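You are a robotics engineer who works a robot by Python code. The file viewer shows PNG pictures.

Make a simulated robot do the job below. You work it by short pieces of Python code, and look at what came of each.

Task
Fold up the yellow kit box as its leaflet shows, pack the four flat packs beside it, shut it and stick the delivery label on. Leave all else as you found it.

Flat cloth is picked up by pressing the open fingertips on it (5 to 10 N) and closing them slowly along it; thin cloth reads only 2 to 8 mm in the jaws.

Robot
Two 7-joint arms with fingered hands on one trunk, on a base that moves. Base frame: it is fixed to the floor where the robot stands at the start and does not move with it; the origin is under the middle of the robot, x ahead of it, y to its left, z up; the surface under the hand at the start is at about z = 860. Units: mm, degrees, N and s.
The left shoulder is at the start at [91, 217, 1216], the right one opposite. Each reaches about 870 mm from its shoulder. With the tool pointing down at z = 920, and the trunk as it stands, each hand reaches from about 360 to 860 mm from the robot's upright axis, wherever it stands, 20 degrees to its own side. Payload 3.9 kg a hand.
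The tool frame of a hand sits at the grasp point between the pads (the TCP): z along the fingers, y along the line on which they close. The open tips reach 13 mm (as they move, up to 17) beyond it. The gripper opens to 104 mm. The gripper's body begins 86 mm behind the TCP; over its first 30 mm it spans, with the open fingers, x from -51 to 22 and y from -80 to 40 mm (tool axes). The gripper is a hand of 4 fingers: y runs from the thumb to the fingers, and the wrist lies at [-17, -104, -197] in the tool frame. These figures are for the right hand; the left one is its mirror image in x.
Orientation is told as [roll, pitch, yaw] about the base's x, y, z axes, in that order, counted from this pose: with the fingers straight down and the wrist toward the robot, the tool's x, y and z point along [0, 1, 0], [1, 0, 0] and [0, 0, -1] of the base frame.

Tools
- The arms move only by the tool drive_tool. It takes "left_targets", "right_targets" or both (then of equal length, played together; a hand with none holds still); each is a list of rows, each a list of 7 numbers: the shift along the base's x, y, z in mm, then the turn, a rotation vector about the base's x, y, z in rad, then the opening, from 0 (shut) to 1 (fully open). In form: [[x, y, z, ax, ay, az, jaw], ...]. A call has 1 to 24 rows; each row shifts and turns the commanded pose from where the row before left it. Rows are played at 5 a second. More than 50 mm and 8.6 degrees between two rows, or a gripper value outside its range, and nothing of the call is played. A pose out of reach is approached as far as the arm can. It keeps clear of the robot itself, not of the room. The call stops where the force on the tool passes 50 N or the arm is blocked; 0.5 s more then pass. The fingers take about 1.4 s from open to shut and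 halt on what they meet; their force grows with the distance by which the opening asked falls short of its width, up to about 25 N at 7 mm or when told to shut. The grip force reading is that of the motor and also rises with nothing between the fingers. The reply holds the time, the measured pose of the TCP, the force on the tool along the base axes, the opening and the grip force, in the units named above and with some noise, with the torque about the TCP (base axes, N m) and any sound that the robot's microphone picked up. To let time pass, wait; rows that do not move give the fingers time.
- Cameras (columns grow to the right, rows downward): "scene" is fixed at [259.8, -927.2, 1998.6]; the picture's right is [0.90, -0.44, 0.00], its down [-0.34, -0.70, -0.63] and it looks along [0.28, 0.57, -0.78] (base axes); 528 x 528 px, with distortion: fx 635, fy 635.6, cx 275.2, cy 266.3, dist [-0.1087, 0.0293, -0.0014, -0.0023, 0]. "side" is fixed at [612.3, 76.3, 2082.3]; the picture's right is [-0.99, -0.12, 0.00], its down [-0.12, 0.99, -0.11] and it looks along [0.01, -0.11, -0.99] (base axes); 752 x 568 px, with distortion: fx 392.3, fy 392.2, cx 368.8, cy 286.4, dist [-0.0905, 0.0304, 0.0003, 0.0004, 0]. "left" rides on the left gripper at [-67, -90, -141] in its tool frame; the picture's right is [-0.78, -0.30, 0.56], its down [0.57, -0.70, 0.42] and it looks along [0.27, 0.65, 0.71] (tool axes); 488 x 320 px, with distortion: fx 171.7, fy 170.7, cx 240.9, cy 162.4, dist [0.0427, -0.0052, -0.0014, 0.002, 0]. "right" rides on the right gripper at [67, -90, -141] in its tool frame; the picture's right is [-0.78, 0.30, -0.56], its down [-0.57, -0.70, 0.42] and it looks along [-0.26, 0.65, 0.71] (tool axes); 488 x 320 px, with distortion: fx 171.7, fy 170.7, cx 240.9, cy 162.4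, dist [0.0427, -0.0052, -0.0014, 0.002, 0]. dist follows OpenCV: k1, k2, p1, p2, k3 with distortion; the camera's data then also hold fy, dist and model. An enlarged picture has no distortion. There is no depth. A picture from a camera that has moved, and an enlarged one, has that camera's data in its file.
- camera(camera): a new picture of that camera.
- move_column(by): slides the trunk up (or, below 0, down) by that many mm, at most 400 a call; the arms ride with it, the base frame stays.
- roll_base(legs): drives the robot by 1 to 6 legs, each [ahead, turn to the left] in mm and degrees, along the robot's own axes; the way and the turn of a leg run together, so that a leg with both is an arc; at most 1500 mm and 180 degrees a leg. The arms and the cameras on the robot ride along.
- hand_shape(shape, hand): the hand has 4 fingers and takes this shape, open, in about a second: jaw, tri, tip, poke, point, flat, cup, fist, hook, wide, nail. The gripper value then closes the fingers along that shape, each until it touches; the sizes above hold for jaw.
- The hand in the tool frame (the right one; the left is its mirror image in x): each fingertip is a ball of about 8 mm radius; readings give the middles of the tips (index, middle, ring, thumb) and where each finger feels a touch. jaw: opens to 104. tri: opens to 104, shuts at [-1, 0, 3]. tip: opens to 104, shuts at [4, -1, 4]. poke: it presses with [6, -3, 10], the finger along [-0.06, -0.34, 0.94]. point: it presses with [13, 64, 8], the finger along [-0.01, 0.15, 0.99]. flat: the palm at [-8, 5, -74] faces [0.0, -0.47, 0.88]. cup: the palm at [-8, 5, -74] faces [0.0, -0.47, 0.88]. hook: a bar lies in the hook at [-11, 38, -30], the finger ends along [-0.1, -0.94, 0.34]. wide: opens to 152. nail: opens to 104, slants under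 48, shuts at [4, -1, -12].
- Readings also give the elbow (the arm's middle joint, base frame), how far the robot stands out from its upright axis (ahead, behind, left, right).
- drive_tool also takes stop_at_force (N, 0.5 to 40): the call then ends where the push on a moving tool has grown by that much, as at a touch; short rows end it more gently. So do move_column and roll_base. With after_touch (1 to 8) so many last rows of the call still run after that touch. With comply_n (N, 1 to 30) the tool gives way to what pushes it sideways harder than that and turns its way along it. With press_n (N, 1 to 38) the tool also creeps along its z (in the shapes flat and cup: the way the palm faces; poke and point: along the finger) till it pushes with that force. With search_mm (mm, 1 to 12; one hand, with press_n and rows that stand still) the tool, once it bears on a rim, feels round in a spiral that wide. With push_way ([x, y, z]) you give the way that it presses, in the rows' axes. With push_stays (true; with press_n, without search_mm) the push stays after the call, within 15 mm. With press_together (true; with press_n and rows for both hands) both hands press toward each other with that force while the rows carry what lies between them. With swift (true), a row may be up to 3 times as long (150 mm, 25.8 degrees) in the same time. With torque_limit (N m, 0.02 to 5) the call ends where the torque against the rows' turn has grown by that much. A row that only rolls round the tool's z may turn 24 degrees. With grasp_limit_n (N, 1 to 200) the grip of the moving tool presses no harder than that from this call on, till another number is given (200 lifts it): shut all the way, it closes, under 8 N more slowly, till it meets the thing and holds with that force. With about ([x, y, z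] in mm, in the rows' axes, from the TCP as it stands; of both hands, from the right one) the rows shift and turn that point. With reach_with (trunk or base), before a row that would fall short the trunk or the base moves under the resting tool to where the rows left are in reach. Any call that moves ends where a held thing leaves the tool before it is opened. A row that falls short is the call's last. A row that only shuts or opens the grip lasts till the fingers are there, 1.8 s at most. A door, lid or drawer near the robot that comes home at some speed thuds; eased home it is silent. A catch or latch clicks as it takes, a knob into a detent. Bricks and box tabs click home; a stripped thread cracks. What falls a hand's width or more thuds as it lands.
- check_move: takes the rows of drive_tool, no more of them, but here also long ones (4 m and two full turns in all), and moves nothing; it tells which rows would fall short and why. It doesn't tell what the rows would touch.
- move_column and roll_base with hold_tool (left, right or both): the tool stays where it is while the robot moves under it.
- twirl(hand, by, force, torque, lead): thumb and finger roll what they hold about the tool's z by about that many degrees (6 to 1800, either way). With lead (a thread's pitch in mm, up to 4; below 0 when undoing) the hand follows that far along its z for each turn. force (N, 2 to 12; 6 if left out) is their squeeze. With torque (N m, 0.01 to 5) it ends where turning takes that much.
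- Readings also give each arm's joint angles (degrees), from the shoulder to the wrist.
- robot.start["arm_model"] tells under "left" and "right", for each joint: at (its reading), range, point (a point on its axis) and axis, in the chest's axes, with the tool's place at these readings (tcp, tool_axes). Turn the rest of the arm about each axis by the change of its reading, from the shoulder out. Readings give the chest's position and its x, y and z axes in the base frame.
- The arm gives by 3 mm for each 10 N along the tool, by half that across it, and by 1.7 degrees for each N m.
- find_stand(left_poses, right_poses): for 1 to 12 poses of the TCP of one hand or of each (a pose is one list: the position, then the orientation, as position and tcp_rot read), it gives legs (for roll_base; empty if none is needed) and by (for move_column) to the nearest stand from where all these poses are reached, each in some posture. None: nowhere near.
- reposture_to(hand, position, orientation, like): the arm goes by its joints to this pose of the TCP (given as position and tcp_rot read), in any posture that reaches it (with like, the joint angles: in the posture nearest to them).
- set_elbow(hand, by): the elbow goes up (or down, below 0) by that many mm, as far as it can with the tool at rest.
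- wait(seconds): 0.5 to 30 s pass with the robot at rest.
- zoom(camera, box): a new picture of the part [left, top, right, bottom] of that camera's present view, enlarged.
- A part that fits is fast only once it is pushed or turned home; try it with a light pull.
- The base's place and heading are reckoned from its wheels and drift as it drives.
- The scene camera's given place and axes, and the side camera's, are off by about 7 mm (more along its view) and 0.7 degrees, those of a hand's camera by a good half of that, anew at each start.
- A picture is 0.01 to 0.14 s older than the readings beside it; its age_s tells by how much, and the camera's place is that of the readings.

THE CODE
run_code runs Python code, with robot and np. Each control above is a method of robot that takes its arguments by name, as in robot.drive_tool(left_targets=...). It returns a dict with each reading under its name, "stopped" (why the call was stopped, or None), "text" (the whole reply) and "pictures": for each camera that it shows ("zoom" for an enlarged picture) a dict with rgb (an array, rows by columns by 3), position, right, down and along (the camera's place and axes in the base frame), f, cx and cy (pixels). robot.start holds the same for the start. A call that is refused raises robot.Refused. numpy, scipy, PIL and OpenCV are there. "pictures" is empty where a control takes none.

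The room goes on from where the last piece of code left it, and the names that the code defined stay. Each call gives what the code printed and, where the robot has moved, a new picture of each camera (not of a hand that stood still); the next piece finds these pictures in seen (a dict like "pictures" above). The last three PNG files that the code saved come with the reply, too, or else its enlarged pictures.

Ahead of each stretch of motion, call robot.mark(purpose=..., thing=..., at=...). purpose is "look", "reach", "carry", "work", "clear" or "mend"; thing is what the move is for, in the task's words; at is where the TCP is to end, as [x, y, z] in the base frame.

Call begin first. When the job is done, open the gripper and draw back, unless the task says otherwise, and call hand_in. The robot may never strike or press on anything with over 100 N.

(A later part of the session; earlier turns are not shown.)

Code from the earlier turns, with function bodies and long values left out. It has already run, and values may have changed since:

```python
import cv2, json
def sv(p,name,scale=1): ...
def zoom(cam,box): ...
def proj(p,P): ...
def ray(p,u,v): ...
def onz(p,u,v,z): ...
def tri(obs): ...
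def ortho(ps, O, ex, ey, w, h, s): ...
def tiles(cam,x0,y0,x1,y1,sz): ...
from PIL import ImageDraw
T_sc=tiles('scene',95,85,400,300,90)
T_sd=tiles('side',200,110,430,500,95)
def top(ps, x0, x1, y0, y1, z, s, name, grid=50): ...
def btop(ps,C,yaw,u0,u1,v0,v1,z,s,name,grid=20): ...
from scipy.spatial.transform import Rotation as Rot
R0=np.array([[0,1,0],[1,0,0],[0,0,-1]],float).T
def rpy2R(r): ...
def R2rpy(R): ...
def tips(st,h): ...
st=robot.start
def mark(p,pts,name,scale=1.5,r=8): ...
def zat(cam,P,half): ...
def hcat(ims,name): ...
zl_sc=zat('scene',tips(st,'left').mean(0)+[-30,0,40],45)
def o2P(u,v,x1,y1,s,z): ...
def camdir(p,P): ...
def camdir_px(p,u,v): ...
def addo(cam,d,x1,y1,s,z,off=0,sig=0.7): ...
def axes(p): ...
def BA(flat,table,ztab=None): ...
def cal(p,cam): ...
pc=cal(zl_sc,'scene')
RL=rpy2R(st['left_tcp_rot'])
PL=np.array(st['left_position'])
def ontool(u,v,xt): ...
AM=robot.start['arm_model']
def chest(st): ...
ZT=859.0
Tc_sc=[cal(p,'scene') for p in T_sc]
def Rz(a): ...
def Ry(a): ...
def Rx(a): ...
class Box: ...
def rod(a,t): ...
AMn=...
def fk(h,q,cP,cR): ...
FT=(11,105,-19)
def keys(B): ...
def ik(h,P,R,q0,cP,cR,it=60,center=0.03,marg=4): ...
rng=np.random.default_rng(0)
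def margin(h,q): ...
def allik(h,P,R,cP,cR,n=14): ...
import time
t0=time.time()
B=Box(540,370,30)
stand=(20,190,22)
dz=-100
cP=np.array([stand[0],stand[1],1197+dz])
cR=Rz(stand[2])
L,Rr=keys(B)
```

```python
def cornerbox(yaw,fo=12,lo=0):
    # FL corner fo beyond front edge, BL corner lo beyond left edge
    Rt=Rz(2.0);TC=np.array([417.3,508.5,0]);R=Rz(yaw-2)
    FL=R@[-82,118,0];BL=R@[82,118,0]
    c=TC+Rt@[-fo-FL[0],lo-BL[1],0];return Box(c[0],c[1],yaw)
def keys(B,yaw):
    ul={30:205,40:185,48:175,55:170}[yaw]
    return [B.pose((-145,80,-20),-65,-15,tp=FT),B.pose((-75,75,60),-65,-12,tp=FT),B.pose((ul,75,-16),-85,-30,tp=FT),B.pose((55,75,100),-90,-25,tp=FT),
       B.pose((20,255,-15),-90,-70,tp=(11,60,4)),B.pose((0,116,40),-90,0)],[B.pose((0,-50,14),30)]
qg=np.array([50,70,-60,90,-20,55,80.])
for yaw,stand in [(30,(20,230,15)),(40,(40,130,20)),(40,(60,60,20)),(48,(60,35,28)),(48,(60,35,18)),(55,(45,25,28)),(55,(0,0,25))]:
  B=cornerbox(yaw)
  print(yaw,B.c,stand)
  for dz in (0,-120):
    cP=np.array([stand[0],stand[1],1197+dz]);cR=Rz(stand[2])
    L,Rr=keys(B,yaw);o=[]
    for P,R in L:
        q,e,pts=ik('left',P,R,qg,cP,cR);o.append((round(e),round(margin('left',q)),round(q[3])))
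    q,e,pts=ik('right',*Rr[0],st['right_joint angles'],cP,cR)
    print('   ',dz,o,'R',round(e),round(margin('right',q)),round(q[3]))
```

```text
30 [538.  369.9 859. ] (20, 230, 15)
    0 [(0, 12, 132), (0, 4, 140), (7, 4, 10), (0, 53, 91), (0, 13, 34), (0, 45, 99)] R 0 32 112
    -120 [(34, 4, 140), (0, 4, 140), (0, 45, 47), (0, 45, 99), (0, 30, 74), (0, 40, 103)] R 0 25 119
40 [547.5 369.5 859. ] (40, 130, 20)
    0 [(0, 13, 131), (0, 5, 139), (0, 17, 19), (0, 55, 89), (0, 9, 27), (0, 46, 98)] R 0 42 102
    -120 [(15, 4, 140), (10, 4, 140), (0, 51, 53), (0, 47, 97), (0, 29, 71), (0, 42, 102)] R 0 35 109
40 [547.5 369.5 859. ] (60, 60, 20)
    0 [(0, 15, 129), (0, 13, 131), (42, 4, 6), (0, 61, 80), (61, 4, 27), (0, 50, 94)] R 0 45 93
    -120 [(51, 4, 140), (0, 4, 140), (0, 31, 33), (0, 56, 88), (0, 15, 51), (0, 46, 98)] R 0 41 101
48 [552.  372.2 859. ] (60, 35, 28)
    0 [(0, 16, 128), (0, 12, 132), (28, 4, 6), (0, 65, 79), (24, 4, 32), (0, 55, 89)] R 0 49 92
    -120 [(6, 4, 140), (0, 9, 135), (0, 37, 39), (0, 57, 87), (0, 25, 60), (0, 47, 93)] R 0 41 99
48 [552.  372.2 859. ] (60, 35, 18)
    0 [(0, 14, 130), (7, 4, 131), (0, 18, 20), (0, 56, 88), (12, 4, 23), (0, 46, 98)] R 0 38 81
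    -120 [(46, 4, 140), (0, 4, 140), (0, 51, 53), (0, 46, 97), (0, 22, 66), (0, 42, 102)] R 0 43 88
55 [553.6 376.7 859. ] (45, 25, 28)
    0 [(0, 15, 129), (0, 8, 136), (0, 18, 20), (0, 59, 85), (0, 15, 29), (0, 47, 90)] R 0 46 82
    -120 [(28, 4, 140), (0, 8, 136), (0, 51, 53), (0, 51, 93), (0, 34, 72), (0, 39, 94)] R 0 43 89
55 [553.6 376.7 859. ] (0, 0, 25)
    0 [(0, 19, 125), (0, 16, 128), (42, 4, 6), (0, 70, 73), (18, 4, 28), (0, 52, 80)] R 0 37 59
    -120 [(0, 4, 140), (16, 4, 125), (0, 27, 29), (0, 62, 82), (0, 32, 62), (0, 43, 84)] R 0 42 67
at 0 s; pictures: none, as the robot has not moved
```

```python
from scipy.spatial.transform import Slerp
from scipy.interpolate import PchipInterpolator
B0=Box(612.2,275.1,-21.35)
def chain(h,poses,q,cP,cR,n=3):
    out=[]
    for P,R in poses:
        q,e,pts=ik(h,P,R,q,cP,cR);out.append((round(e),round(margin(h,q))))
    return out,q
def wpose(P,yaw,pitch=0,roll=0,tp=(0,0,0)):
    R=Rz(yaw)@Ry(pitch)@Rx(roll)@R0;return np.array(P,float)-R@np.array(tp,float),R
for yaw,stand in [(55,(0,0,25)),(55,(36,17,25)),(52,(45,21,25)),(52,(45,21,20))]:
  B=cornerbox(yaw,18);print(yaw,B.c,stand)
  for dz in (-30,-60,-90):
    cP=np.array([stand[0],stand[1],1197+dz]);cR=Rz(stand[2])
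    L=[wpose(B0.w((35,140,14)),-25,-15),wpose(B.w((35,140,14)),-25,-15),B.pose((-147,75,-22),-60,-10,tp=FT),B.pose((-75,70,60),-70,-8,tp=FT),B.pose((170,75,-16),-85,-28,tp=FT),B.pose((55,75,100),-90,-25,tp=FT),
       B.pose((20,255,-15),-90,-70,tp=(11,60,4)),B.pose((0,116,40),-90,0)]
    Rr=[wpose(B0.w((15,-45,14)),15),B.pose((15,-45,14),30)]
    o=[]
    for P,R in L:
        q,e,pts=ik('left',P,R,qg,cP,cR);o.append((round(e),round(margin('left',q))))
    print('  ',dz,o,chain('right',Rr,st['right_joint angles'],cP,cR)[0])
print(robot.find_stand(left_poses=[list(P)+list(R2rpy(R)) for P,R in L],right_poses=[list(P)+list(R2rpy(R)) for P,R in Rr])['text'])
```

```text
55 [547.6 376.5 859. ] (0, 0, 25)
   -30 [(0, 9), (0, 60), (0, 8), (0, 4), (10, 4), (0, 66), (0, 15), (0, 49)] [(0, 30), (0, 40)]
   -60 [(0, 13), (0, 58), (0, 4), (0, 4), (0, 16), (0, 64), (0, 23), (0, 47)] [(0, 27), (0, 41)]
   -90 [(0, 19), (0, 56), (10, 4), (0, 4), (0, 23), (0, 62), (0, 28), (0, 45)] [(0, 24), (0, 43)]
55 [547.6 376.5 859. ] (36, 17, 25)
   -30 [(0, 41), (0, 50), (0, 4), (6, 4), (0, 32), (0, 56), (0, 21), (0, 46)] [(0, 26), (0, 46)]
   -60 [(0, 44), (0, 48), (12, 4), (4, 4), (0, 41), (0, 54), (0, 26), (0, 44)] [(0, 23), (0, 48)]
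   -90 [(0, 47), (0, 46), (40, 4), (4, 4), (0, 47), (0, 52), (0, 30), (0, 42)] [(0, 20), (0, 49)]
52 [547.2 374.3 859. ] (45, 21, 25)
   -30 [(0, 46), (0, 49), (0, 4), (0, 13), (0, 26), (0, 58), (0, 15), (0, 50)] [(0, 25), (0, 48)]
   -60 [(0, 49), (0, 47), (10, 4), (0, 14), (0, 36), (0, 56), (0, 21), (0, 47)] [(0, 22), (0, 50)]
   -90 [(0, 51), (0, 45), (36, 4), (0, 13), (0, 43), (0, 54), (0, 25), (0, 45)] [(0, 19), (0, 51)]
52 [547.2 374.3 859. ] (45, 21, 20)
   -30 [(0, 54), (0, 44), (0, 4), (0, 7), (0, 36), (0, 53), (0, 15), (0, 47)] [(0, 27), (0, 41)]
   -60 [(0, 53), (0, 42), (0, 4), (0, 6), (0, 44), (0, 51), (0, 20), (0, 46)] [(0, 24), (0, 42)]
   -90 [(0, 49), (0, 41), (22, 4), (0, 4), (0, 50), (0, 49), (0, 24), (0, 45)] [(0, 21), (0, 43)]
legs: [[0.0, -90.0], [-300.0, 0.0], [0.0, 105.0]]
by: 0.0
at 0 s; pictures: scene, side
```

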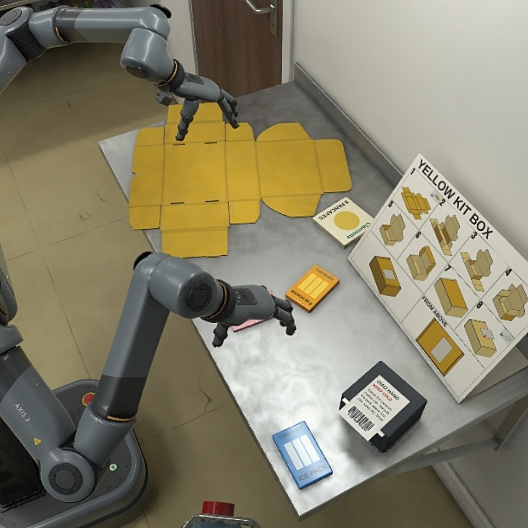

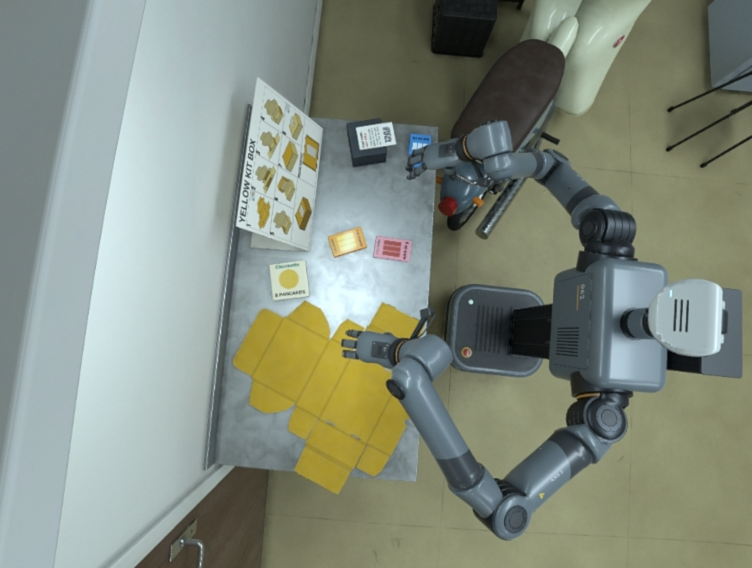

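```python
ST=dict(robot.start);CMD={}
def upd(r):
    for k,v in r.items():
        if k!='pictures': ST[k]=v
    return r
def meas(h): return np.array(ST[h+'_position'],float),rpy2R(ST[h+'_tcp_rot'])
JAW={'left':1.0,'right':1.0}
def sync(*hs):
    for h in hs or ('left','right'): CMD[h]=meas(h)
def show(r=None,hs=('left','right')):
    if r is not None and r.get('stopped'): print('STOPPED:',r['stopped'])
    if r is not None:
        for k in r:
            if k not in robot.start: print('  *',k,r[k])
    print('t',ST['t'],'chest',ST['chest position'],'base',ST['robot x, y, heading'])
    for h in hs:
        print(h,ST[h+'_position'],ST[h+'_tcp_rot'],'F',ST[h+'_contact_force'],'T',ST[h+'_torque'],'gap',ST[h+'_finger_gap'],ST[h+'_grasp_force'],'q',np.round(ST[h+'_joint angles']),'el',np.round(ST[h+'_elbow']))
robot.mark(purpose='reach',thing='yellow kit box',at=[690,390,930])
r=upd(robot.roll_base(legs=[[25,22]]));print(r['text'])
r=upd(robot.move_column(by=-45));show(r);sync()
```

```text
t: 2.2
left_position: [544.9, 315.9, 1139.0]
left_tcp_rot: [0.0, 0.0, 21.9]
left_contact_force: [-0.3, 0.2, -0.7]
left_torque: [0.01, 0.0, 0.0]
left_finger_gap: 103.8
left_grasp_force: 0.0
left_shape: jaw
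left_fingertips: [[-12.4, 58.5, 2.6], [10.9, 59.7, 4.3], [34.6, 60.4, 0.1], [0.3, -59.9, 1.1]]
left_joint angles: [88.4, 63.3, -62.2, 95.0, -106.4, 80.2, -128.0]
left_elbow: [166.6, 486.3, 1281.4]
right_position: [612.0, -147.5, 1074.4]
right_tcp_rot: [0.0, 0.1, 21.7]
right_contact_force: [0.0, -1.3, -0.9]
right_torque: [0.02, 0.0, 0.02]
right_finger_gap: 103.5
right_grasp_force: 0.0
right_shape: jaw
right_fingertips: [[11.8, 59.4, 2.6], [-11.5, 60.0, 3.4], [-35.4, 59.4, -0.2], [-0.4, -59.9, 0.7]]
right_joint angles: [9.7, 49.9, 15.7, 132.9, 51.0, -101.8, 25.8]
right_elbow: [322.9, -358.6, 1025.4]
trunk travel left (down, up): [-650.0, 290.0]
robot x, y, heading: [25.2, 2.2, 21.9]
stands out: [676.0, 237.0, 465.0, 527.0]
chest position: [24.4, 4.6, 1196.9]
chest axes: [[0.9287, 0.3709, -0.0001], [-0.3709, 0.9287, 0.0003], [0.0002, -0.0002, 1.0]]
t 3.3 chest [24.1, 4.9, 1153.3] base [25.2, 2.2, 21.9]
left [546.2, 315.1, 1095.0] [0.0, 0.0, 21.9] F [0.0, 0.0, 1.5] T [0.01, -0.02, -0.07] gap 103.8 0.0 q [  88.   63.  -62.   95. -106.   80. -128.] el [ 167.  489. 1233.]
right [610.7, -147.4, 1031.6] [0.0, 0.1, 21.7] F [0.0, 0.5, 0.0] T [-0.01, -0.04, 0.0] gap 103.5 0.1 q [  10.   50.   16.  133.   51. -102.   26.] el [ 322. -355.  981.]
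at 3 s; pictures: scene, right, left, side
```

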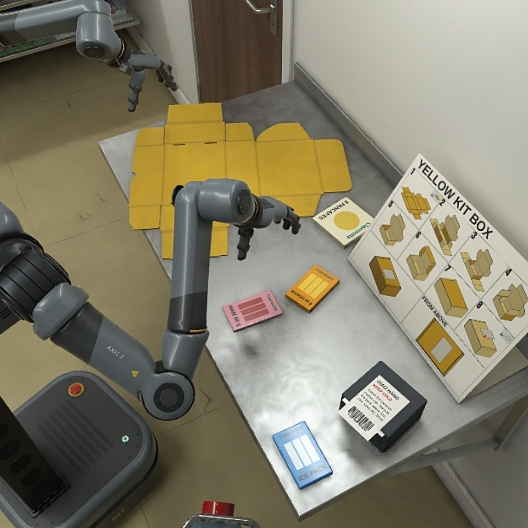

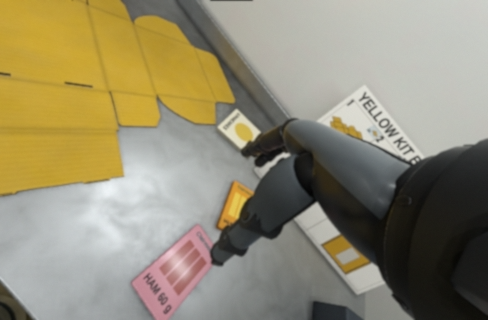

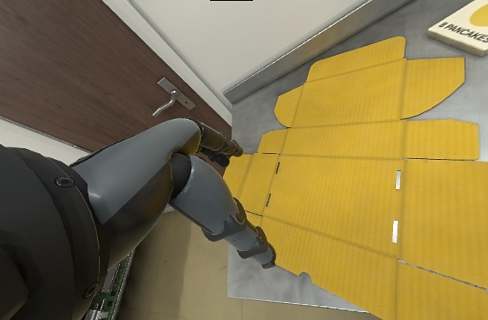

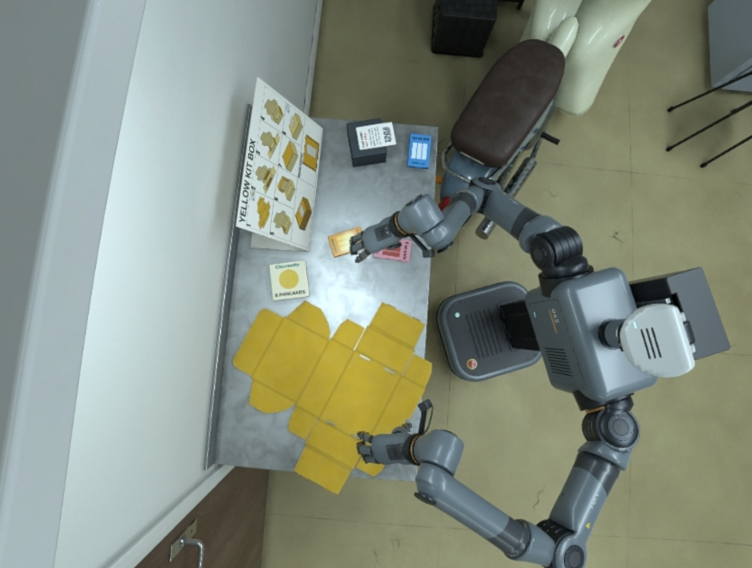

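```python
TCn=np.array([417.3,508.5,ZT]);Rt=Rz(2.0)
def tab(P): # (inside front edge, inside left edge)
    q=(np.asarray(P,float)-TCn)@Rt;return np.stack([q[...,0],-q[...,1]],-1)
BE=cornerbox(54,18);print(BE.c,BE.b(TCn),tab(BE.w((35,138,0))))
def path(h,wps,step=35,ang=7.5,ease=True,start=None):
    """wps: list of (P,R[,jaw]); smooth path through them; returns absolute rows"""
    P0,Rs=start[:2] if start is not None else CMD[h]; j=start[2] if start is not None and len(start)>2 else JAW[h]
    Ps=[P0];RR=[Rs];J=[j]
    for w in wps:
        Ps.append(np.array(w[0],float));RR.append(w[1]);j=w[2] if len(w)>2 and w[2] is not None else j;J.append(j)
    stp=np.broadcast_to(step,len(wps))
    d=[max(np.linalg.norm(Ps[i+1]-Ps[i])/stp[i],np.degrees(Rot.from_matrix(RR[i+1]@RR[i].T).magnitude())/ang,abs(J[i+1]-J[i])/0.16,1e-3) for i in range(len(wps))]
    T=np.r_[0,np.cumsum(d)]
    fP=PchipInterpolator(T,np.array(Ps));fR=Slerp(T,Rot.from_matrix(np.array(RR)))
    def samp(n):
        if ease and n>3:
            w=np.ones(n);w[0]=w[-1]=0.55;tt=np.cumsum(w)/w.sum()*T[-1]
        else: tt=np.arange(1,n+1)/n*T[-1]
        tt=np.minimum(tt,T[-1]);return [(fP(t),fR(t).as_matrix(),float(np.interp(t,T,J))) for t in tt]
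    n=max(1,int(np.ceil(T[-1]+(0.9 if ease and T[-1]>3 else -1e-6))))
    while True:
        a=samp(n);rw=torows(a,(P0,Rs))
        if np.linalg.norm(rw[:,:3],axis=1).max()<49 and np.degrees(np.linalg.norm(rw[:,3:6],axis=1)).max()<8.5:return a
        n+=1
def torows(a,start):
    P,R=start[:2];o=[]
    for p,r,j in a:
        o.append(np.r_[p-P,Rot.from_matrix(r@R.T).as_rotvec(),np.clip(j,0,1)]);P,R=p,r
    return np.array(o)
def stretch(a,n,start):
    if len(a)==n:return a
    A=[(start[0],start[1],start[2])]+a;t=np.arange(len(A));fR=Slerp(t,Rot.from_matrix(np.array([x[1] for x in A])));fP=PchipInterpolator(t,np.array([x[0] for x in A]))
    return [(fP(s),fR(s).as_matrix(),float(np.interp(s,t,[x[2] for x in A]))) for s in np.arange(1,n+1)/n*len(a)]
def sim(h,a,q=None,every=3,center=0.0):
    q=np.array(ST[h+'_joint angles']) if q is None else q;cP,cR=chest(ST)
    for i,(P,R,j) in enumerate(a):
        q,e,pts=ik(h,P,R,q,cP,cR,center=center,marg=2)
        if i%every==0 or i==len(a)-1 or e>3:print(' ',h[0],i,P.round(),q.round(),'e',round(e),'el',pts[3].round(),'wr',pts[5].round())
    return q
def chk(L=None,R=None):
    kw={}
    for h,a in(('left',L),('right',R)):
        if a is not None:
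            if len(a)>24:a=[a[int(round(i))] for i in np.linspace(0,len(a)-1,24)]
            kw[h+'_targets']=torows(a,CMD[h]).tolist()
    print(robot.check_move(**kw)['text'])
def play(L=None,R=None,quiet=False,**kw):
    A={h:a for h,a in(('left',L),('right',R)) if a is not None};n=max(len(a) for a in A.values())
    A={h:stretch(a,n,(*CMD[h],JAW[h])) for h,a in A.items()}
    nc=int(np.ceil(n/24));cut=np.linspace(0,n,nc+1).round().astype(int)
    for i0,i1 in zip(cut[:-1],cut[1:]):
        r=upd(robot.drive_tool(**{h+'_targets':torows(a[i0:i1],CMD[h]).tolist() for h,a in A.items()},**kw))
        for h,a in A.items():
            CMD[h]=a[i1-1][:2];JAW[h]=float(np.clip(a[i1-1][2],0,1))
            P,Rm=meas(h);dev=np.linalg.norm(P-CMD[h][0]);da=np.degrees(Rot.from_matrix(Rm@CMD[h][1].T).magnitude())
            if dev>3 or da>1.5: print('  dev',h,(P-CMD[h][0]).round(1),round(da,1))
            if r['stopped'] or 'press_n' in kw or 'comply_n' in kw or dev>8 or da>4:
                F=np.array(ST[h+'_contact_force']);F=F*(np.linalg.norm(F)>2.5);ft=Rm.T@F
                CMD[h]=(P-Rm@(ft*[.15,.15,.3]),Rm if (r['stopped'] or da>4 or 'comply_n' in kw) else CMD[h][1])
        if r['stopped']:break
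    if not quiet:show(r,tuple(A))
    return r
def hold(h,n=2,j=None): return [(*CMD[h],JAW[h] if j is None else j)]*n
cP,cR=chest(ST)
LP=(35,138);RP=(15,-45)
Lup=wpose(B0.w((*LP,130)),-22,-15)
qL,e,pts=ik('left',*Lup,qg,cP,cR);print(qL,e,pts[3])
aR=path('right',[(*wpose(B0.w((*RP,90))+[0,-40,0],12),0.3),(*B0.pose((*RP,28),30),0.3)],step=[42,25])
qR=sim('right',aR)
def mixbox(t): return Box(*(B0.c[:2]+(BE.c[:2]-B0.c[:2])*t),B0.yaw+(BE.yaw-B0.yaw)*t)
sim('right',[(*mixbox(t).pose((*RP,14),30),0) for t in np.linspace(0,1,7)],qR,2)
sim('left',[(*wpose(mixbox(t).w((*LP,14)),-22,-15),0) for t in np.linspace(0,1,7)],qL,2)
chk(R=aR)
```

```text
[547.5 375.7 859. ] [ 30.9 183.4   0. ] [38.3 24.7]
[ 84.8  49.8 -93.6  53.4 -34.8  33.7 129.8] 0.038823961995507736 [ 217.8  459.3 1185.6]
  r 0 [ 611. -119. 1030.] [  13.   50.   10.  133.   49. -102.   30.] e 0 el [ 335. -350.  986.] wr [ 520. -173. 1227.]
  r 3 [ 610.   16. 1014.] [  31.   47.  -18.  128.   37. -103.   50.] e 0 el [ 398. -288. 1001.] wr [ 516.  -33. 1211.]
  r 6 [610. 118. 985.] [  43.   36.  -35.  117.   28. -102.   60.] e 0 el [ 426. -213. 1004.] wr [ 514.   75. 1182.]
  r 9 [610. 186. 950.] [ 49.  28. -44. 105.  22. -99.  67.] e 0 el [ 430. -160. 1003.] wr [ 511.  148. 1147.]
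  r 12 [610. 224. 898.] [ 49.  22. -50.  95.  17. -94.  72.] e 0 el [ 421. -132.  994.] wr [ 509.  191. 1095.]
  r 13 [610. 228. 887.] [ 49.  21. -51.  93.  17. -93.  73.] e 0 el [ 419. -129.  991.] wr [ 509.  195. 1084.]
  r 0 [610. 228. 873.] [ 48.  21. -52.  92.  16. -92.  74.] e 0 el [ 416. -131.  987.] wr [ 509.  195. 1070.]
  r 2 [609. 265. 873.] [ 51.  24. -53.  91.  26. -76.  53.] e 0 el [ 427. -134. 1002.] wr [ 531.  193. 1070.]
  r 4 [604. 310. 873.] [ 57.  22. -54.  82.  43. -64.  27.] e 0 el [ 437. -112. 1025.] wr [ 564.  212. 1070.]
  r 6 [593. 361. 873.] [ 67.  14. -55.  64.  66. -58.  -8.] e 0 el [ 436.  -57. 1060.] wr [ 599.  256. 1070.]
  l 0 [695. 391. 873.] [ 72.  42. -89.  47. -31.  28. 117.] e 0 el [ 225.  446. 1115.] wr [ 561.  463. 1036.]
  l 2 [616. 449. 873.] [ 66.  60. -85.  65. -32.  27. 114.] e 0 el [ 150.  501. 1127.] wr [ 482.  521. 1036.]
  l 4 [533. 480. 873.] [ 56.  75. -79.  81. -31.  25. 109.] e 0 el [  71.  528. 1141.] wr [ 399.  552. 1036.]
  l 6 [456. 485. 873.] [ 44.  88. -72.  96. -26.  23. 101.] e 0 el [   1.  532. 1161.] wr [ 322.  558. 1036.]
every row is in reach
right fingertips at the last pose, as now bent (base frame): [[667.0, 247.0, 883.0], [671.0, 225.0, 882.0], [675.0, 201.0, 886.0], [551.0, 217.0, 884.0]]
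at 3 s; pictures: scene, side
```

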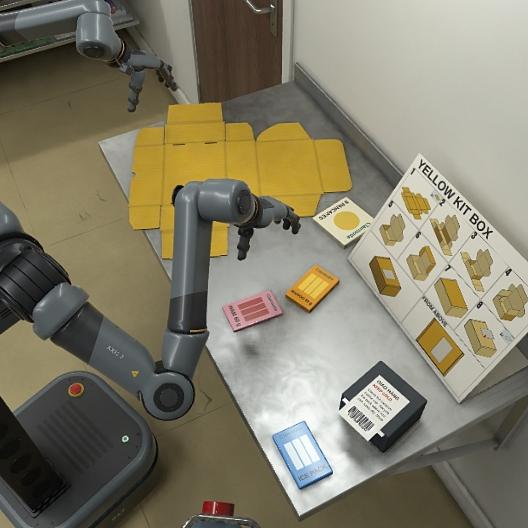

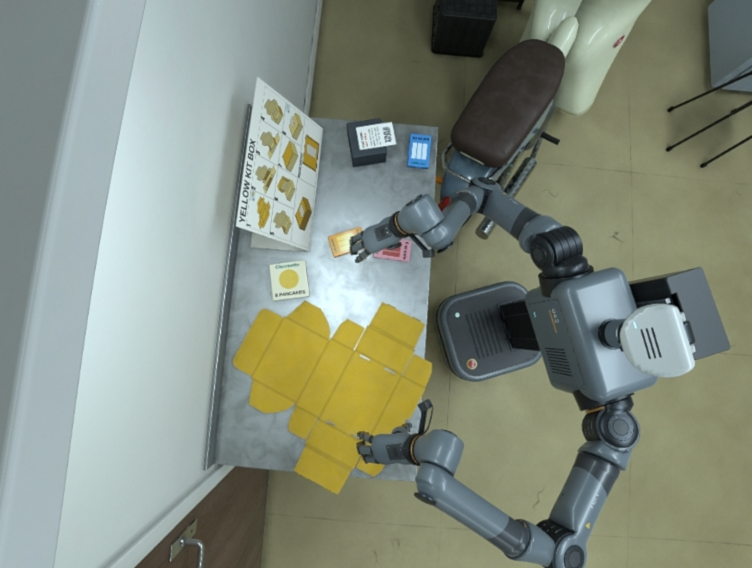

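```python
LP=(33,134)
Lup=wpose(B0.w((*LP,130)),-22,-10)
qL,e,pts=ik('left',*Lup,qg,cP,cR)
robot.mark(purpose='reach',thing='yellow kit box',at=B0.w((*LP,14)).round().tolist())
r=upd(robot.reposture_to(hand='left',position=Lup[0].tolist(),orientation=R2rpy(Lup[1]).tolist(),like=qL.tolist()));show(r);sync()
if not r['stopped']:
    aR=path('right',[(*wpose(B0.w((*RP,90))+[0,-40,0],12),0.3),(*B0.pose((*RP,28),30),0.3)],step=[42,25])
    aL=path('left',[(*wpose(B0.w((*LP,28)),-22,-10),0.12)],step=20)
    play(aL,aR)
    print(ST['left_fingertips'],ST['right_fingertips'])
```

```text
t 8.5 chest [24.4, 5.1, 1154.7] base [25.2, 2.2, 21.9]
left [691.6, 388.6, 988.4] [-0.3, -10.1, -22.1] F [-0.1, -0.5, 0.0] T [-0.03, 0.01, 0.01] gap 103.8 0.0 q [ 86.  48. -92.  50. -42.  40. 136.] el [ 232.  451. 1187.]
right [611.6, -148.0, 1028.9] [0.0, 0.1, 21.7] F [0.4, -0.1, -0.6] T [0.0, -0.01, 0.03] gap 103.5 0.0 q [   9.   50.   16.  133.   51. -102.   26.] el [ 319. -358.  982.]
  * left joints allow a turn about the tool's z of [20.0, -20.0]
  * right joints allow a turn about the tool's z of [40.0, -140.0]
t 11.7 chest [25.3, 4.9, 1152.1] base [25.2, 2.2, 21.9]
left [690.7, 387.7, 888.7] [0.4, -10.1, -22.1] F [-0.1, -1.1, 0.1] T [-0.03, 0.0, -0.01] gap 13.6 0.0 q [ 78.  43. -94.  47. -36.  32. 126.] el [ 234.  445. 1138.]
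right [608.6, 228.4, 888.7] [0.0, 0.0, 8.8] F [0.3, -0.1, 0.7] T [-0.02, -0.03, -0.02] gap 32.9 4.7 q [ 49.  21. -51.  94.  16. -94.  72.] el [ 420. -126.  988.]
[[-7.5, 10.7, 3.0], [11.1, 15.1, 3.7], [31.0, 14.5, -0.3], [-0.1, -11.2, 2.1]] [[8.6, 20.1, 3.8], [-10.8, 21.6, 3.9], [-31.7, 24.0, 0.1], [1.8, -24.1, 1.8]]
at 12 s; pictures: scene, right, left, side
```

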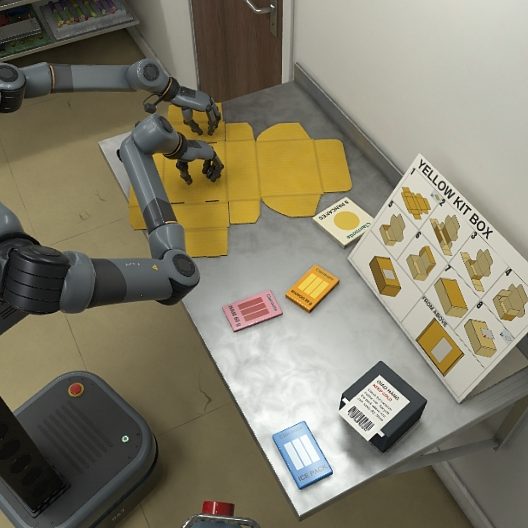

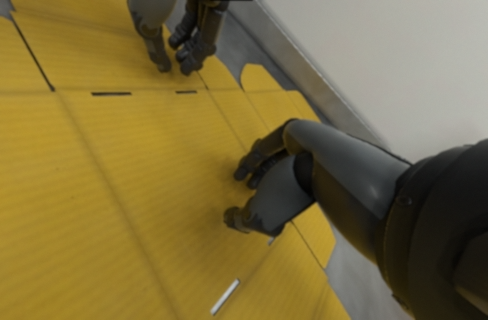

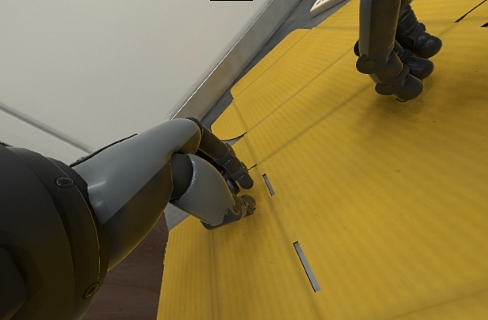

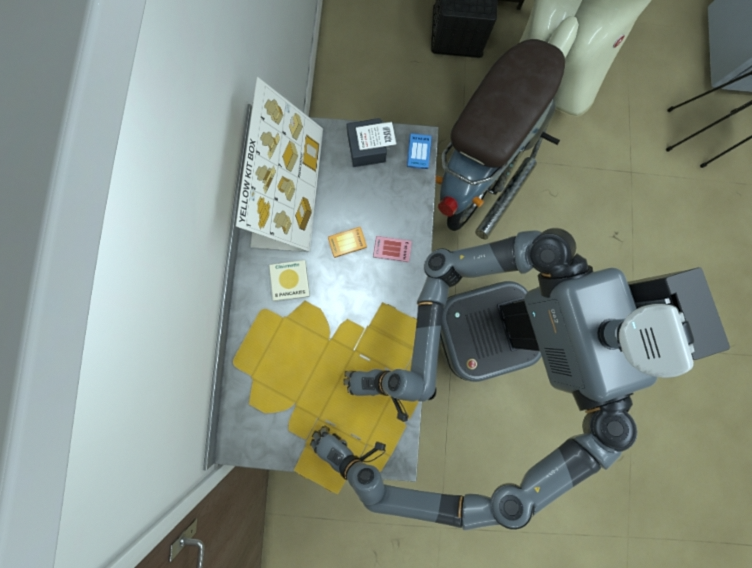

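```python
def panels(a=None):
    """box-frame polygons of the panels (top face); a: fold angles"""
    g=lambda k:(a or {}).get(k,0.0);out={}
    def T(Rm,c): M=np.eye(4);M[:3,:3]=Rm;M[:3,3]=np.array(c,float)-Rm@np.array(c,float);return M
    def add(n,M,pts): out[n]=(np.c_[np.array(pts,float),np.full(len(pts),3.),np.ones(len(pts))]@M.T)[:,:3]
    hz=1.5;I=np.eye(4)
    add('base',I,[(-82,-118),(82,-118),(82,118),(-82,118)])
    F=T(Ry(g('f')),(-82,0,hz));Bk=T(Ry(-g('b')),(82,0,hz));Ld=Bk@T(Ry(-g('lid')),(165,0,hz))
    add('f',F,[(-82,-115),(-82,115),(-164,115),(-164,-115)]);add('b',Bk,[(82,-115),(82,115),(165,115),(165,-115)])
    add('lid',Ld,[(165,-107),(165,107),(324,107),(324,-107)])
    add('tuck',Ld@T(Ry(-g('tuck')),(324,0,hz)),[(324,-103),(324,103),(382,103),(396,96),(402,82),(402,-82),(396,-96),(382,-103)])
    for s,n in((1,'l'),(-1,'r')):
        m=lambda pts:[(u,v*s) for u,v in pts]
        add('ef'+n,F@T(Rx(s*g('ef'+n)),(0,115*s,hz)),m([(-84,115),(-84,188),(-88,192),(-146,192),(-158,168),(-162,115)]))
        add('eb'+n,Bk@T(Rx(s*g('eb'+n)),(0,115*s,hz)),m([(85,115),(85,188),(89,192),(147,192),(159,168),(163,115)]))
        add('d'+n,Ld@T(Rx(s*g('d'+n)),(0,107*s,hz)),m([(168,107),(170,120),(176,133),(186,145),(208,164),(236,181),(292,181),(318,107)]))
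        O=T(Rx(s*g('o'+n)),(0,118*s,hz));Sx=O@T(Rx(s*g('i'+n)/2),(0,201*s,hz));In=Sx@T(Rx(s*g('i'+n)/2),(0,207*s,hz))
        add('o'+n,O,m([(-83,118),(83,118),(83,201),(-83,201)]));add('i'+n,In,m([(-79,207),(79,207),(77,289),(-77,289)]))
        for u0,u1 in((27,60),(-60,-26)): add('s%s%d'%(n,u0),I,m([(u0,109.5),(u1,109.5),(u1,113.5),(u0,113.5)]))
    return out
def pic(cam,P=None,half=None):
    p=robot.camera(camera=cam)['pictures'][cam]
    if P is not None:
        u,v=proj(p,P);H,W=p['rgb'].shape[:2];hx=half*W/H
        u=min(max(u,hx),W-hx);v=min(max(v,half),H-half)
        p=zoom(cam,[int(u-hx),int(v-half),int(u+hx),int(v+half)])
    return cal(p,cam)
def over(p,B=None,a=None,name=None,scale=1.5,pts=None,only=None):
    im=mark(p,list(tips(ST,'left'))+list(tips(ST,'right')) if pts is None else pts,None,scale);d=ImageDraw.Draw(im)
    if B is not None:
        for n,poly in panels(a).items():
            if only and n not in only:continue
            W=B.w(poly);W=np.r_[W,W[:1]]
            for i in range(len(W)-1):
                Q=np.linspace(W[i],W[i+1],12);dd=Q-p['position'];zz=dd@p['along'];ok=zz>0.45*np.linalg.norm(dd,axis=1)
                if ok.sum()>1:d.line([tuple(x) for x in (proj(p,Q[ok])+.5)*scale],fill=(0,80,255))
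    if name:im.save(name)
    return im
hcat([over(pic('scene',[650,300,900],55),B0),over(pic('side',[650,300,900],65),B0,scale=1.3)],'t1.png')
hcat([over(pic('left'),B0,scale=1.8),over(pic('right'),B0,scale=1.8)],'t2.png')
```

```text
at 12 s; pictures: t1.png, t2.png
```

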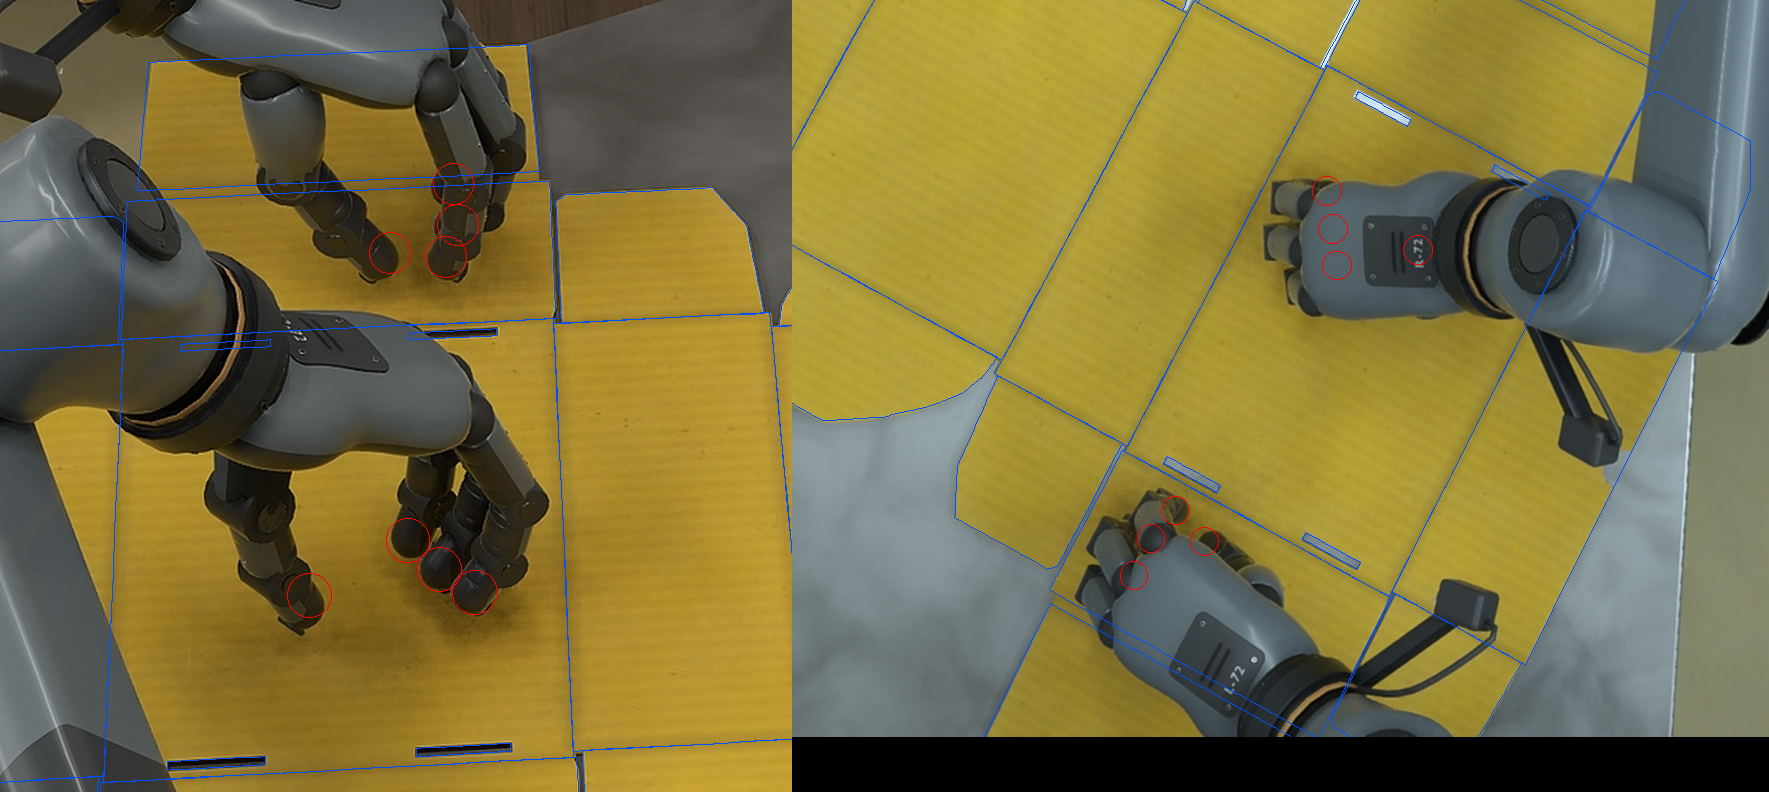

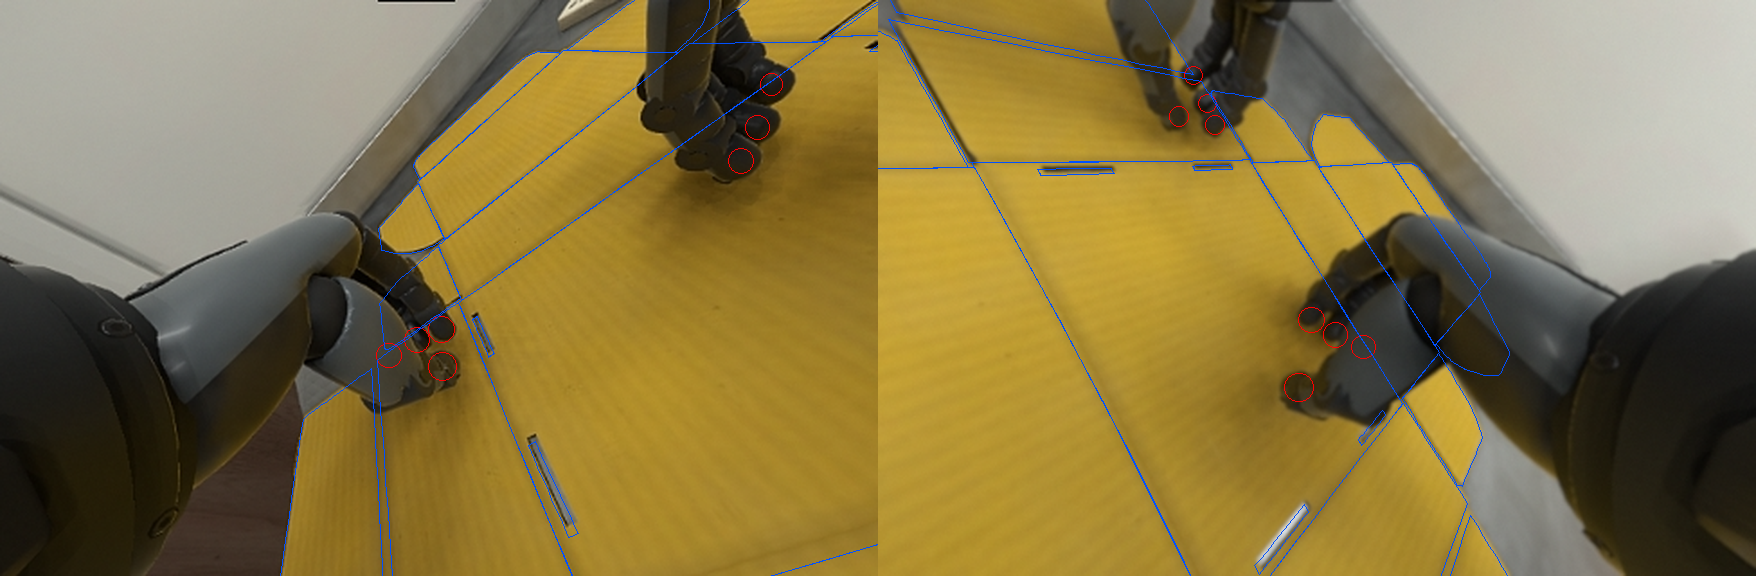

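```python
r=upd(robot.hand_shape(shape='poke',hand='left'));JAW['left']=1.0;print(ST['left_fingertips'])
PK=np.array(ST['left_fingertips'][0])
RP=(20,-45)
aL=path('left',[(*wpose(B0.w((*LP,13)),-22,-18,tp=PK),1.0)],step=8)
aR=path('right',[(*B0.pose((*RP,17),30,0,-7),0.8)],step=8)
play(aL,aR,quiet=True)
r=play(hold('left',3),hold('right',3),press_n=7,push_way=[0,0,-1])
print(r['text'])
print(B0.b(tips(ST,'left')),B0.b(tips(ST,'right')))
```

```text
[[-6.4, -8.2, -0.3], [10.8, -2.7, -40.8], [30.7, -6.7, -50.1], [-16.8, 2.0, -33.3]]
  * left_mean force [0.86, -0.05, 3.77]
  * left_touch [[-10.2, -8.9, 7.5], None, None, None]
  * right_mean force [-0.46, -0.06, 3.4]
  * right_touch [[16.9, 55.4, 11.0], None, None, None]
  * left joints allow a turn about the tool's z of [20.0, -40.0]
  * right joints allow a turn about the tool's z of [50.0, -130.0]
t 15.9 chest [23.6, 2.8, 1151.6] base [25.2, 2.2, 21.9]
left [700.0, 389.6, 874.7] [0.1, -18.1, -21.6] F [2.1, 0.1, 6.3] T [-0.04, 0.04, 0.02] gap 0.0 0.1 q [ 69.  42. -85.  46. -31.  27. 114.] el [ 222.  448. 1103.]
right [613.2, 226.4, 874.5] [-6.8, -0.9, 8.8] F [-2.1, -0.8, 5.4] T [0.09, -0.27, -0.04] gap 83.4 0.0 q [ 51.  19. -54.  88.  15. -96.  71.] el [ 421. -113.  992.]
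t: 15.9
left_position: [700.0, 389.6, 874.7]
left_tcp_rot: [0.1, -18.1, -21.6]
left_contact_force: [2.1, 0.1, 6.3]
left_mean force: [0.86, -0.05, 3.77]
left_torque: [-0.04, 0.04, 0.02]
left_finger_gap: 0.0
left_grasp_force: 0.1
left_shape: poke
left_fingertips: [[-5.2, -10.1, -1.0], [10.1, -4.5, -45.3], [29.3, -7.4, -54.2], [-17.1, 0.7, -33.6]]
left_touch: [[-10.2, -8.9, 7.5], -, -, -]
left_joint angles: [69.4, 41.7, -84.8, 46.5, -31.1, 26.6, 114.2]
left_elbow: [221.9, 448.0, 1103.3]
right_position: [613.2, 226.4, 874.5]
right_tcp_rot: [-6.8, -0.9, 8.8]
right_contact_force: [-2.1, -0.8, 5.4]
right_mean force: [-0.46, -0.06, 3.4]
right_torque: [0.09, -0.27, -0.04]
right_finger_gap: 83.4
right_grasp_force: 0.0
right_shape: jaw
right_fingertips: [[11.4, 49.8, 2.9], [-11.1, 49.7, 3.3], [-33.7, 48.4, 0.7], [0.4, -50.9, 3.3]]
right_touch: [[16.9, 55.4, 11.0], -, -, -]
right_joint angles: [51.4, 18.8, -54.1, 88.1, 14.6, -95.8, 70.9]
right_elbow: [421.3, -113.4, 992.2]
left joints allow a turn about the tool's z of: [20.0, -40.0]
right joints allow a turn about the tool's z of: [50.0, -130.0]
trunk travel left (down, up): [-605.0, 335.0]
robot x, y, heading: [25.2, 2.2, 21.9]
stands out: [817.0, 237.0, 403.0, 326.0]
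chest position: [23.6, 2.8, 1151.6]
chest axes: [[0.9285, 0.3712, 0.0016], [-0.3712, 0.9286, 0.0001], [-0.0015, -0.0007, 1.0]]
[[ 30.2 133.4  13.5]
 [ 21.8 148.7  57.4]
 [ 16.3 167.9  65. ]
 [ 30.3 121.5  47.8]] [[ 56.3 -10.5  12.1]
 [ 67.4 -29.9  14.3]
 [ 77.3 -49.7  19.6]
 [-25.3 -70.5  11.4]]
at 16 s; pictures: scene, right, left, side
```

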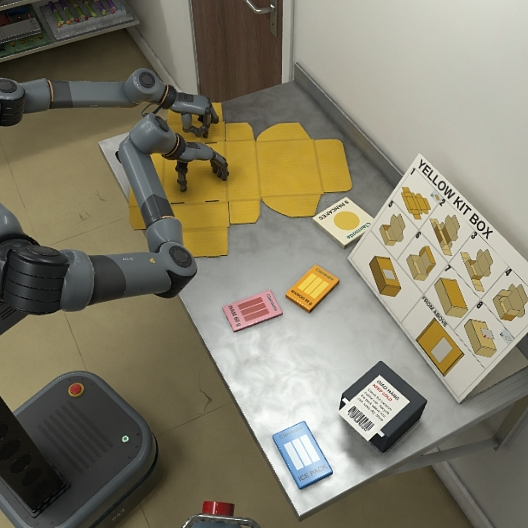

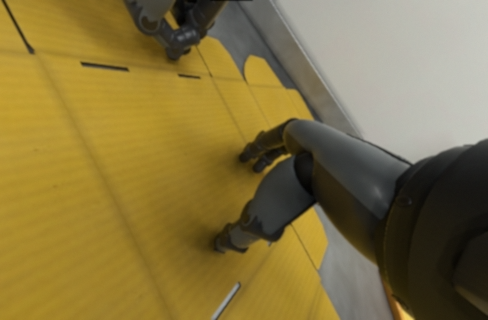

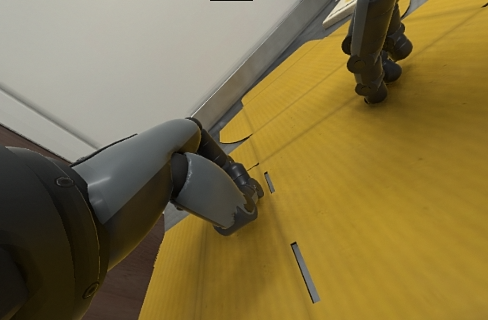

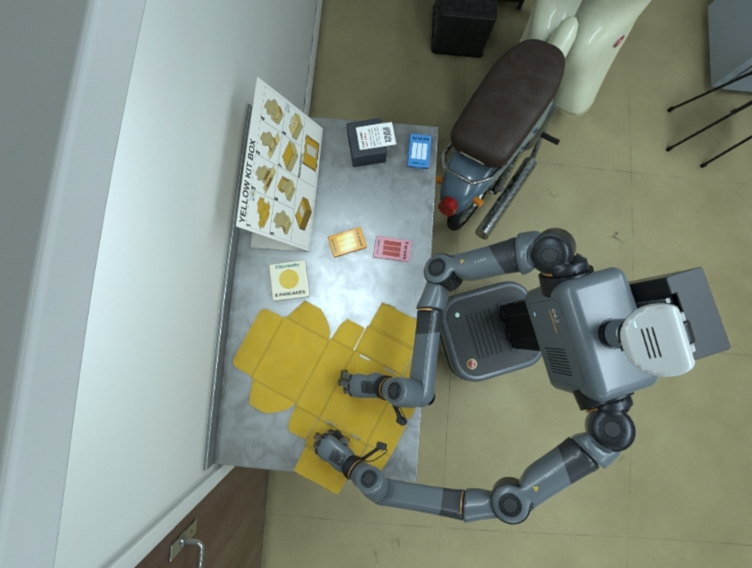

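```python
Lrel=B0.b(CMD['left'][0]+CMD['left'][1]@np.array(ST['left_fingertips'][0]));Ltp=np.array(ST['left_fingertips'][0]);LR=CMD['left'][1]
Rrel=B0.b(CMD['right'][0])
def slide(t0,t1,n,ease=(1,1)):
    w=np.ones(n);w[0]=.5 if ease[0] else 1;w[-1]=.5 if ease[1] else 1
    ts=t0+(t1-t0)*np.cumsum(w)/w.sum();aL=[];aR=[]
    zl=CMD['left'][0][2];zr=CMD['right'][0][2]
    for t in ts:
        B=mixbox(t);P=B.w(Lrel)-LR@Ltp;P[2]=zl;aL.append((P,LR,1.0))
        P,R=B.pose(Rrel,30,-2,-7);P[2]=zr;aR.append((P,R,0.8))
    return aL,aR
robot.mark(purpose='carry',thing='yellow kit box',at=BE.w(Rrel).round().tolist())
r=play(*slide(0,0.35,8),press_n=7,push_way=[0,0,-1])
hcat([over(pic('scene',[620,330,870],110),mixbox(.35)),over(pic('side',[650,300,870],130),mixbox(.35),scale=1.3)],'t1.png')
```

```text
dev right [-0.5 -2.   2.6] 0.4
  * left_touch [[-10.5, 16.7, 14.1], None, None, None]
  * right_touch [None, None, None, [1.8, -59.6, 10.0]]
  * left joints allow a turn about the tool's z of [50.0, -50.0]
  * right joints allow a turn about the tool's z of [90.0, -100.0]
t 18.0 chest [24.1, 2.9, 1151.6] base [25.2, 2.2, 21.9]
left [620.4, 446.9, 870.5] [0.1, -18.3, -21.6] F [3.1, -2.4, 5.2] T [-0.11, -0.11, 0.02] gap 0.0 0.1 q [ 61.  59. -80.  65. -32.  25. 111.] el [ 146.  503. 1111.]
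right [611.9, 265.3, 875.5] [-7.2, -1.9, 35.3] F [0.0, -0.8, 8.2] T [-0.27, 0.39, 0.01] gap 83.1 0.1 q [ 53.  22. -56.  89.  21. -79.  51.] el [ 430. -126. 1002.]
at 18 s; pictures: scene, right, left, side, t1.png
```

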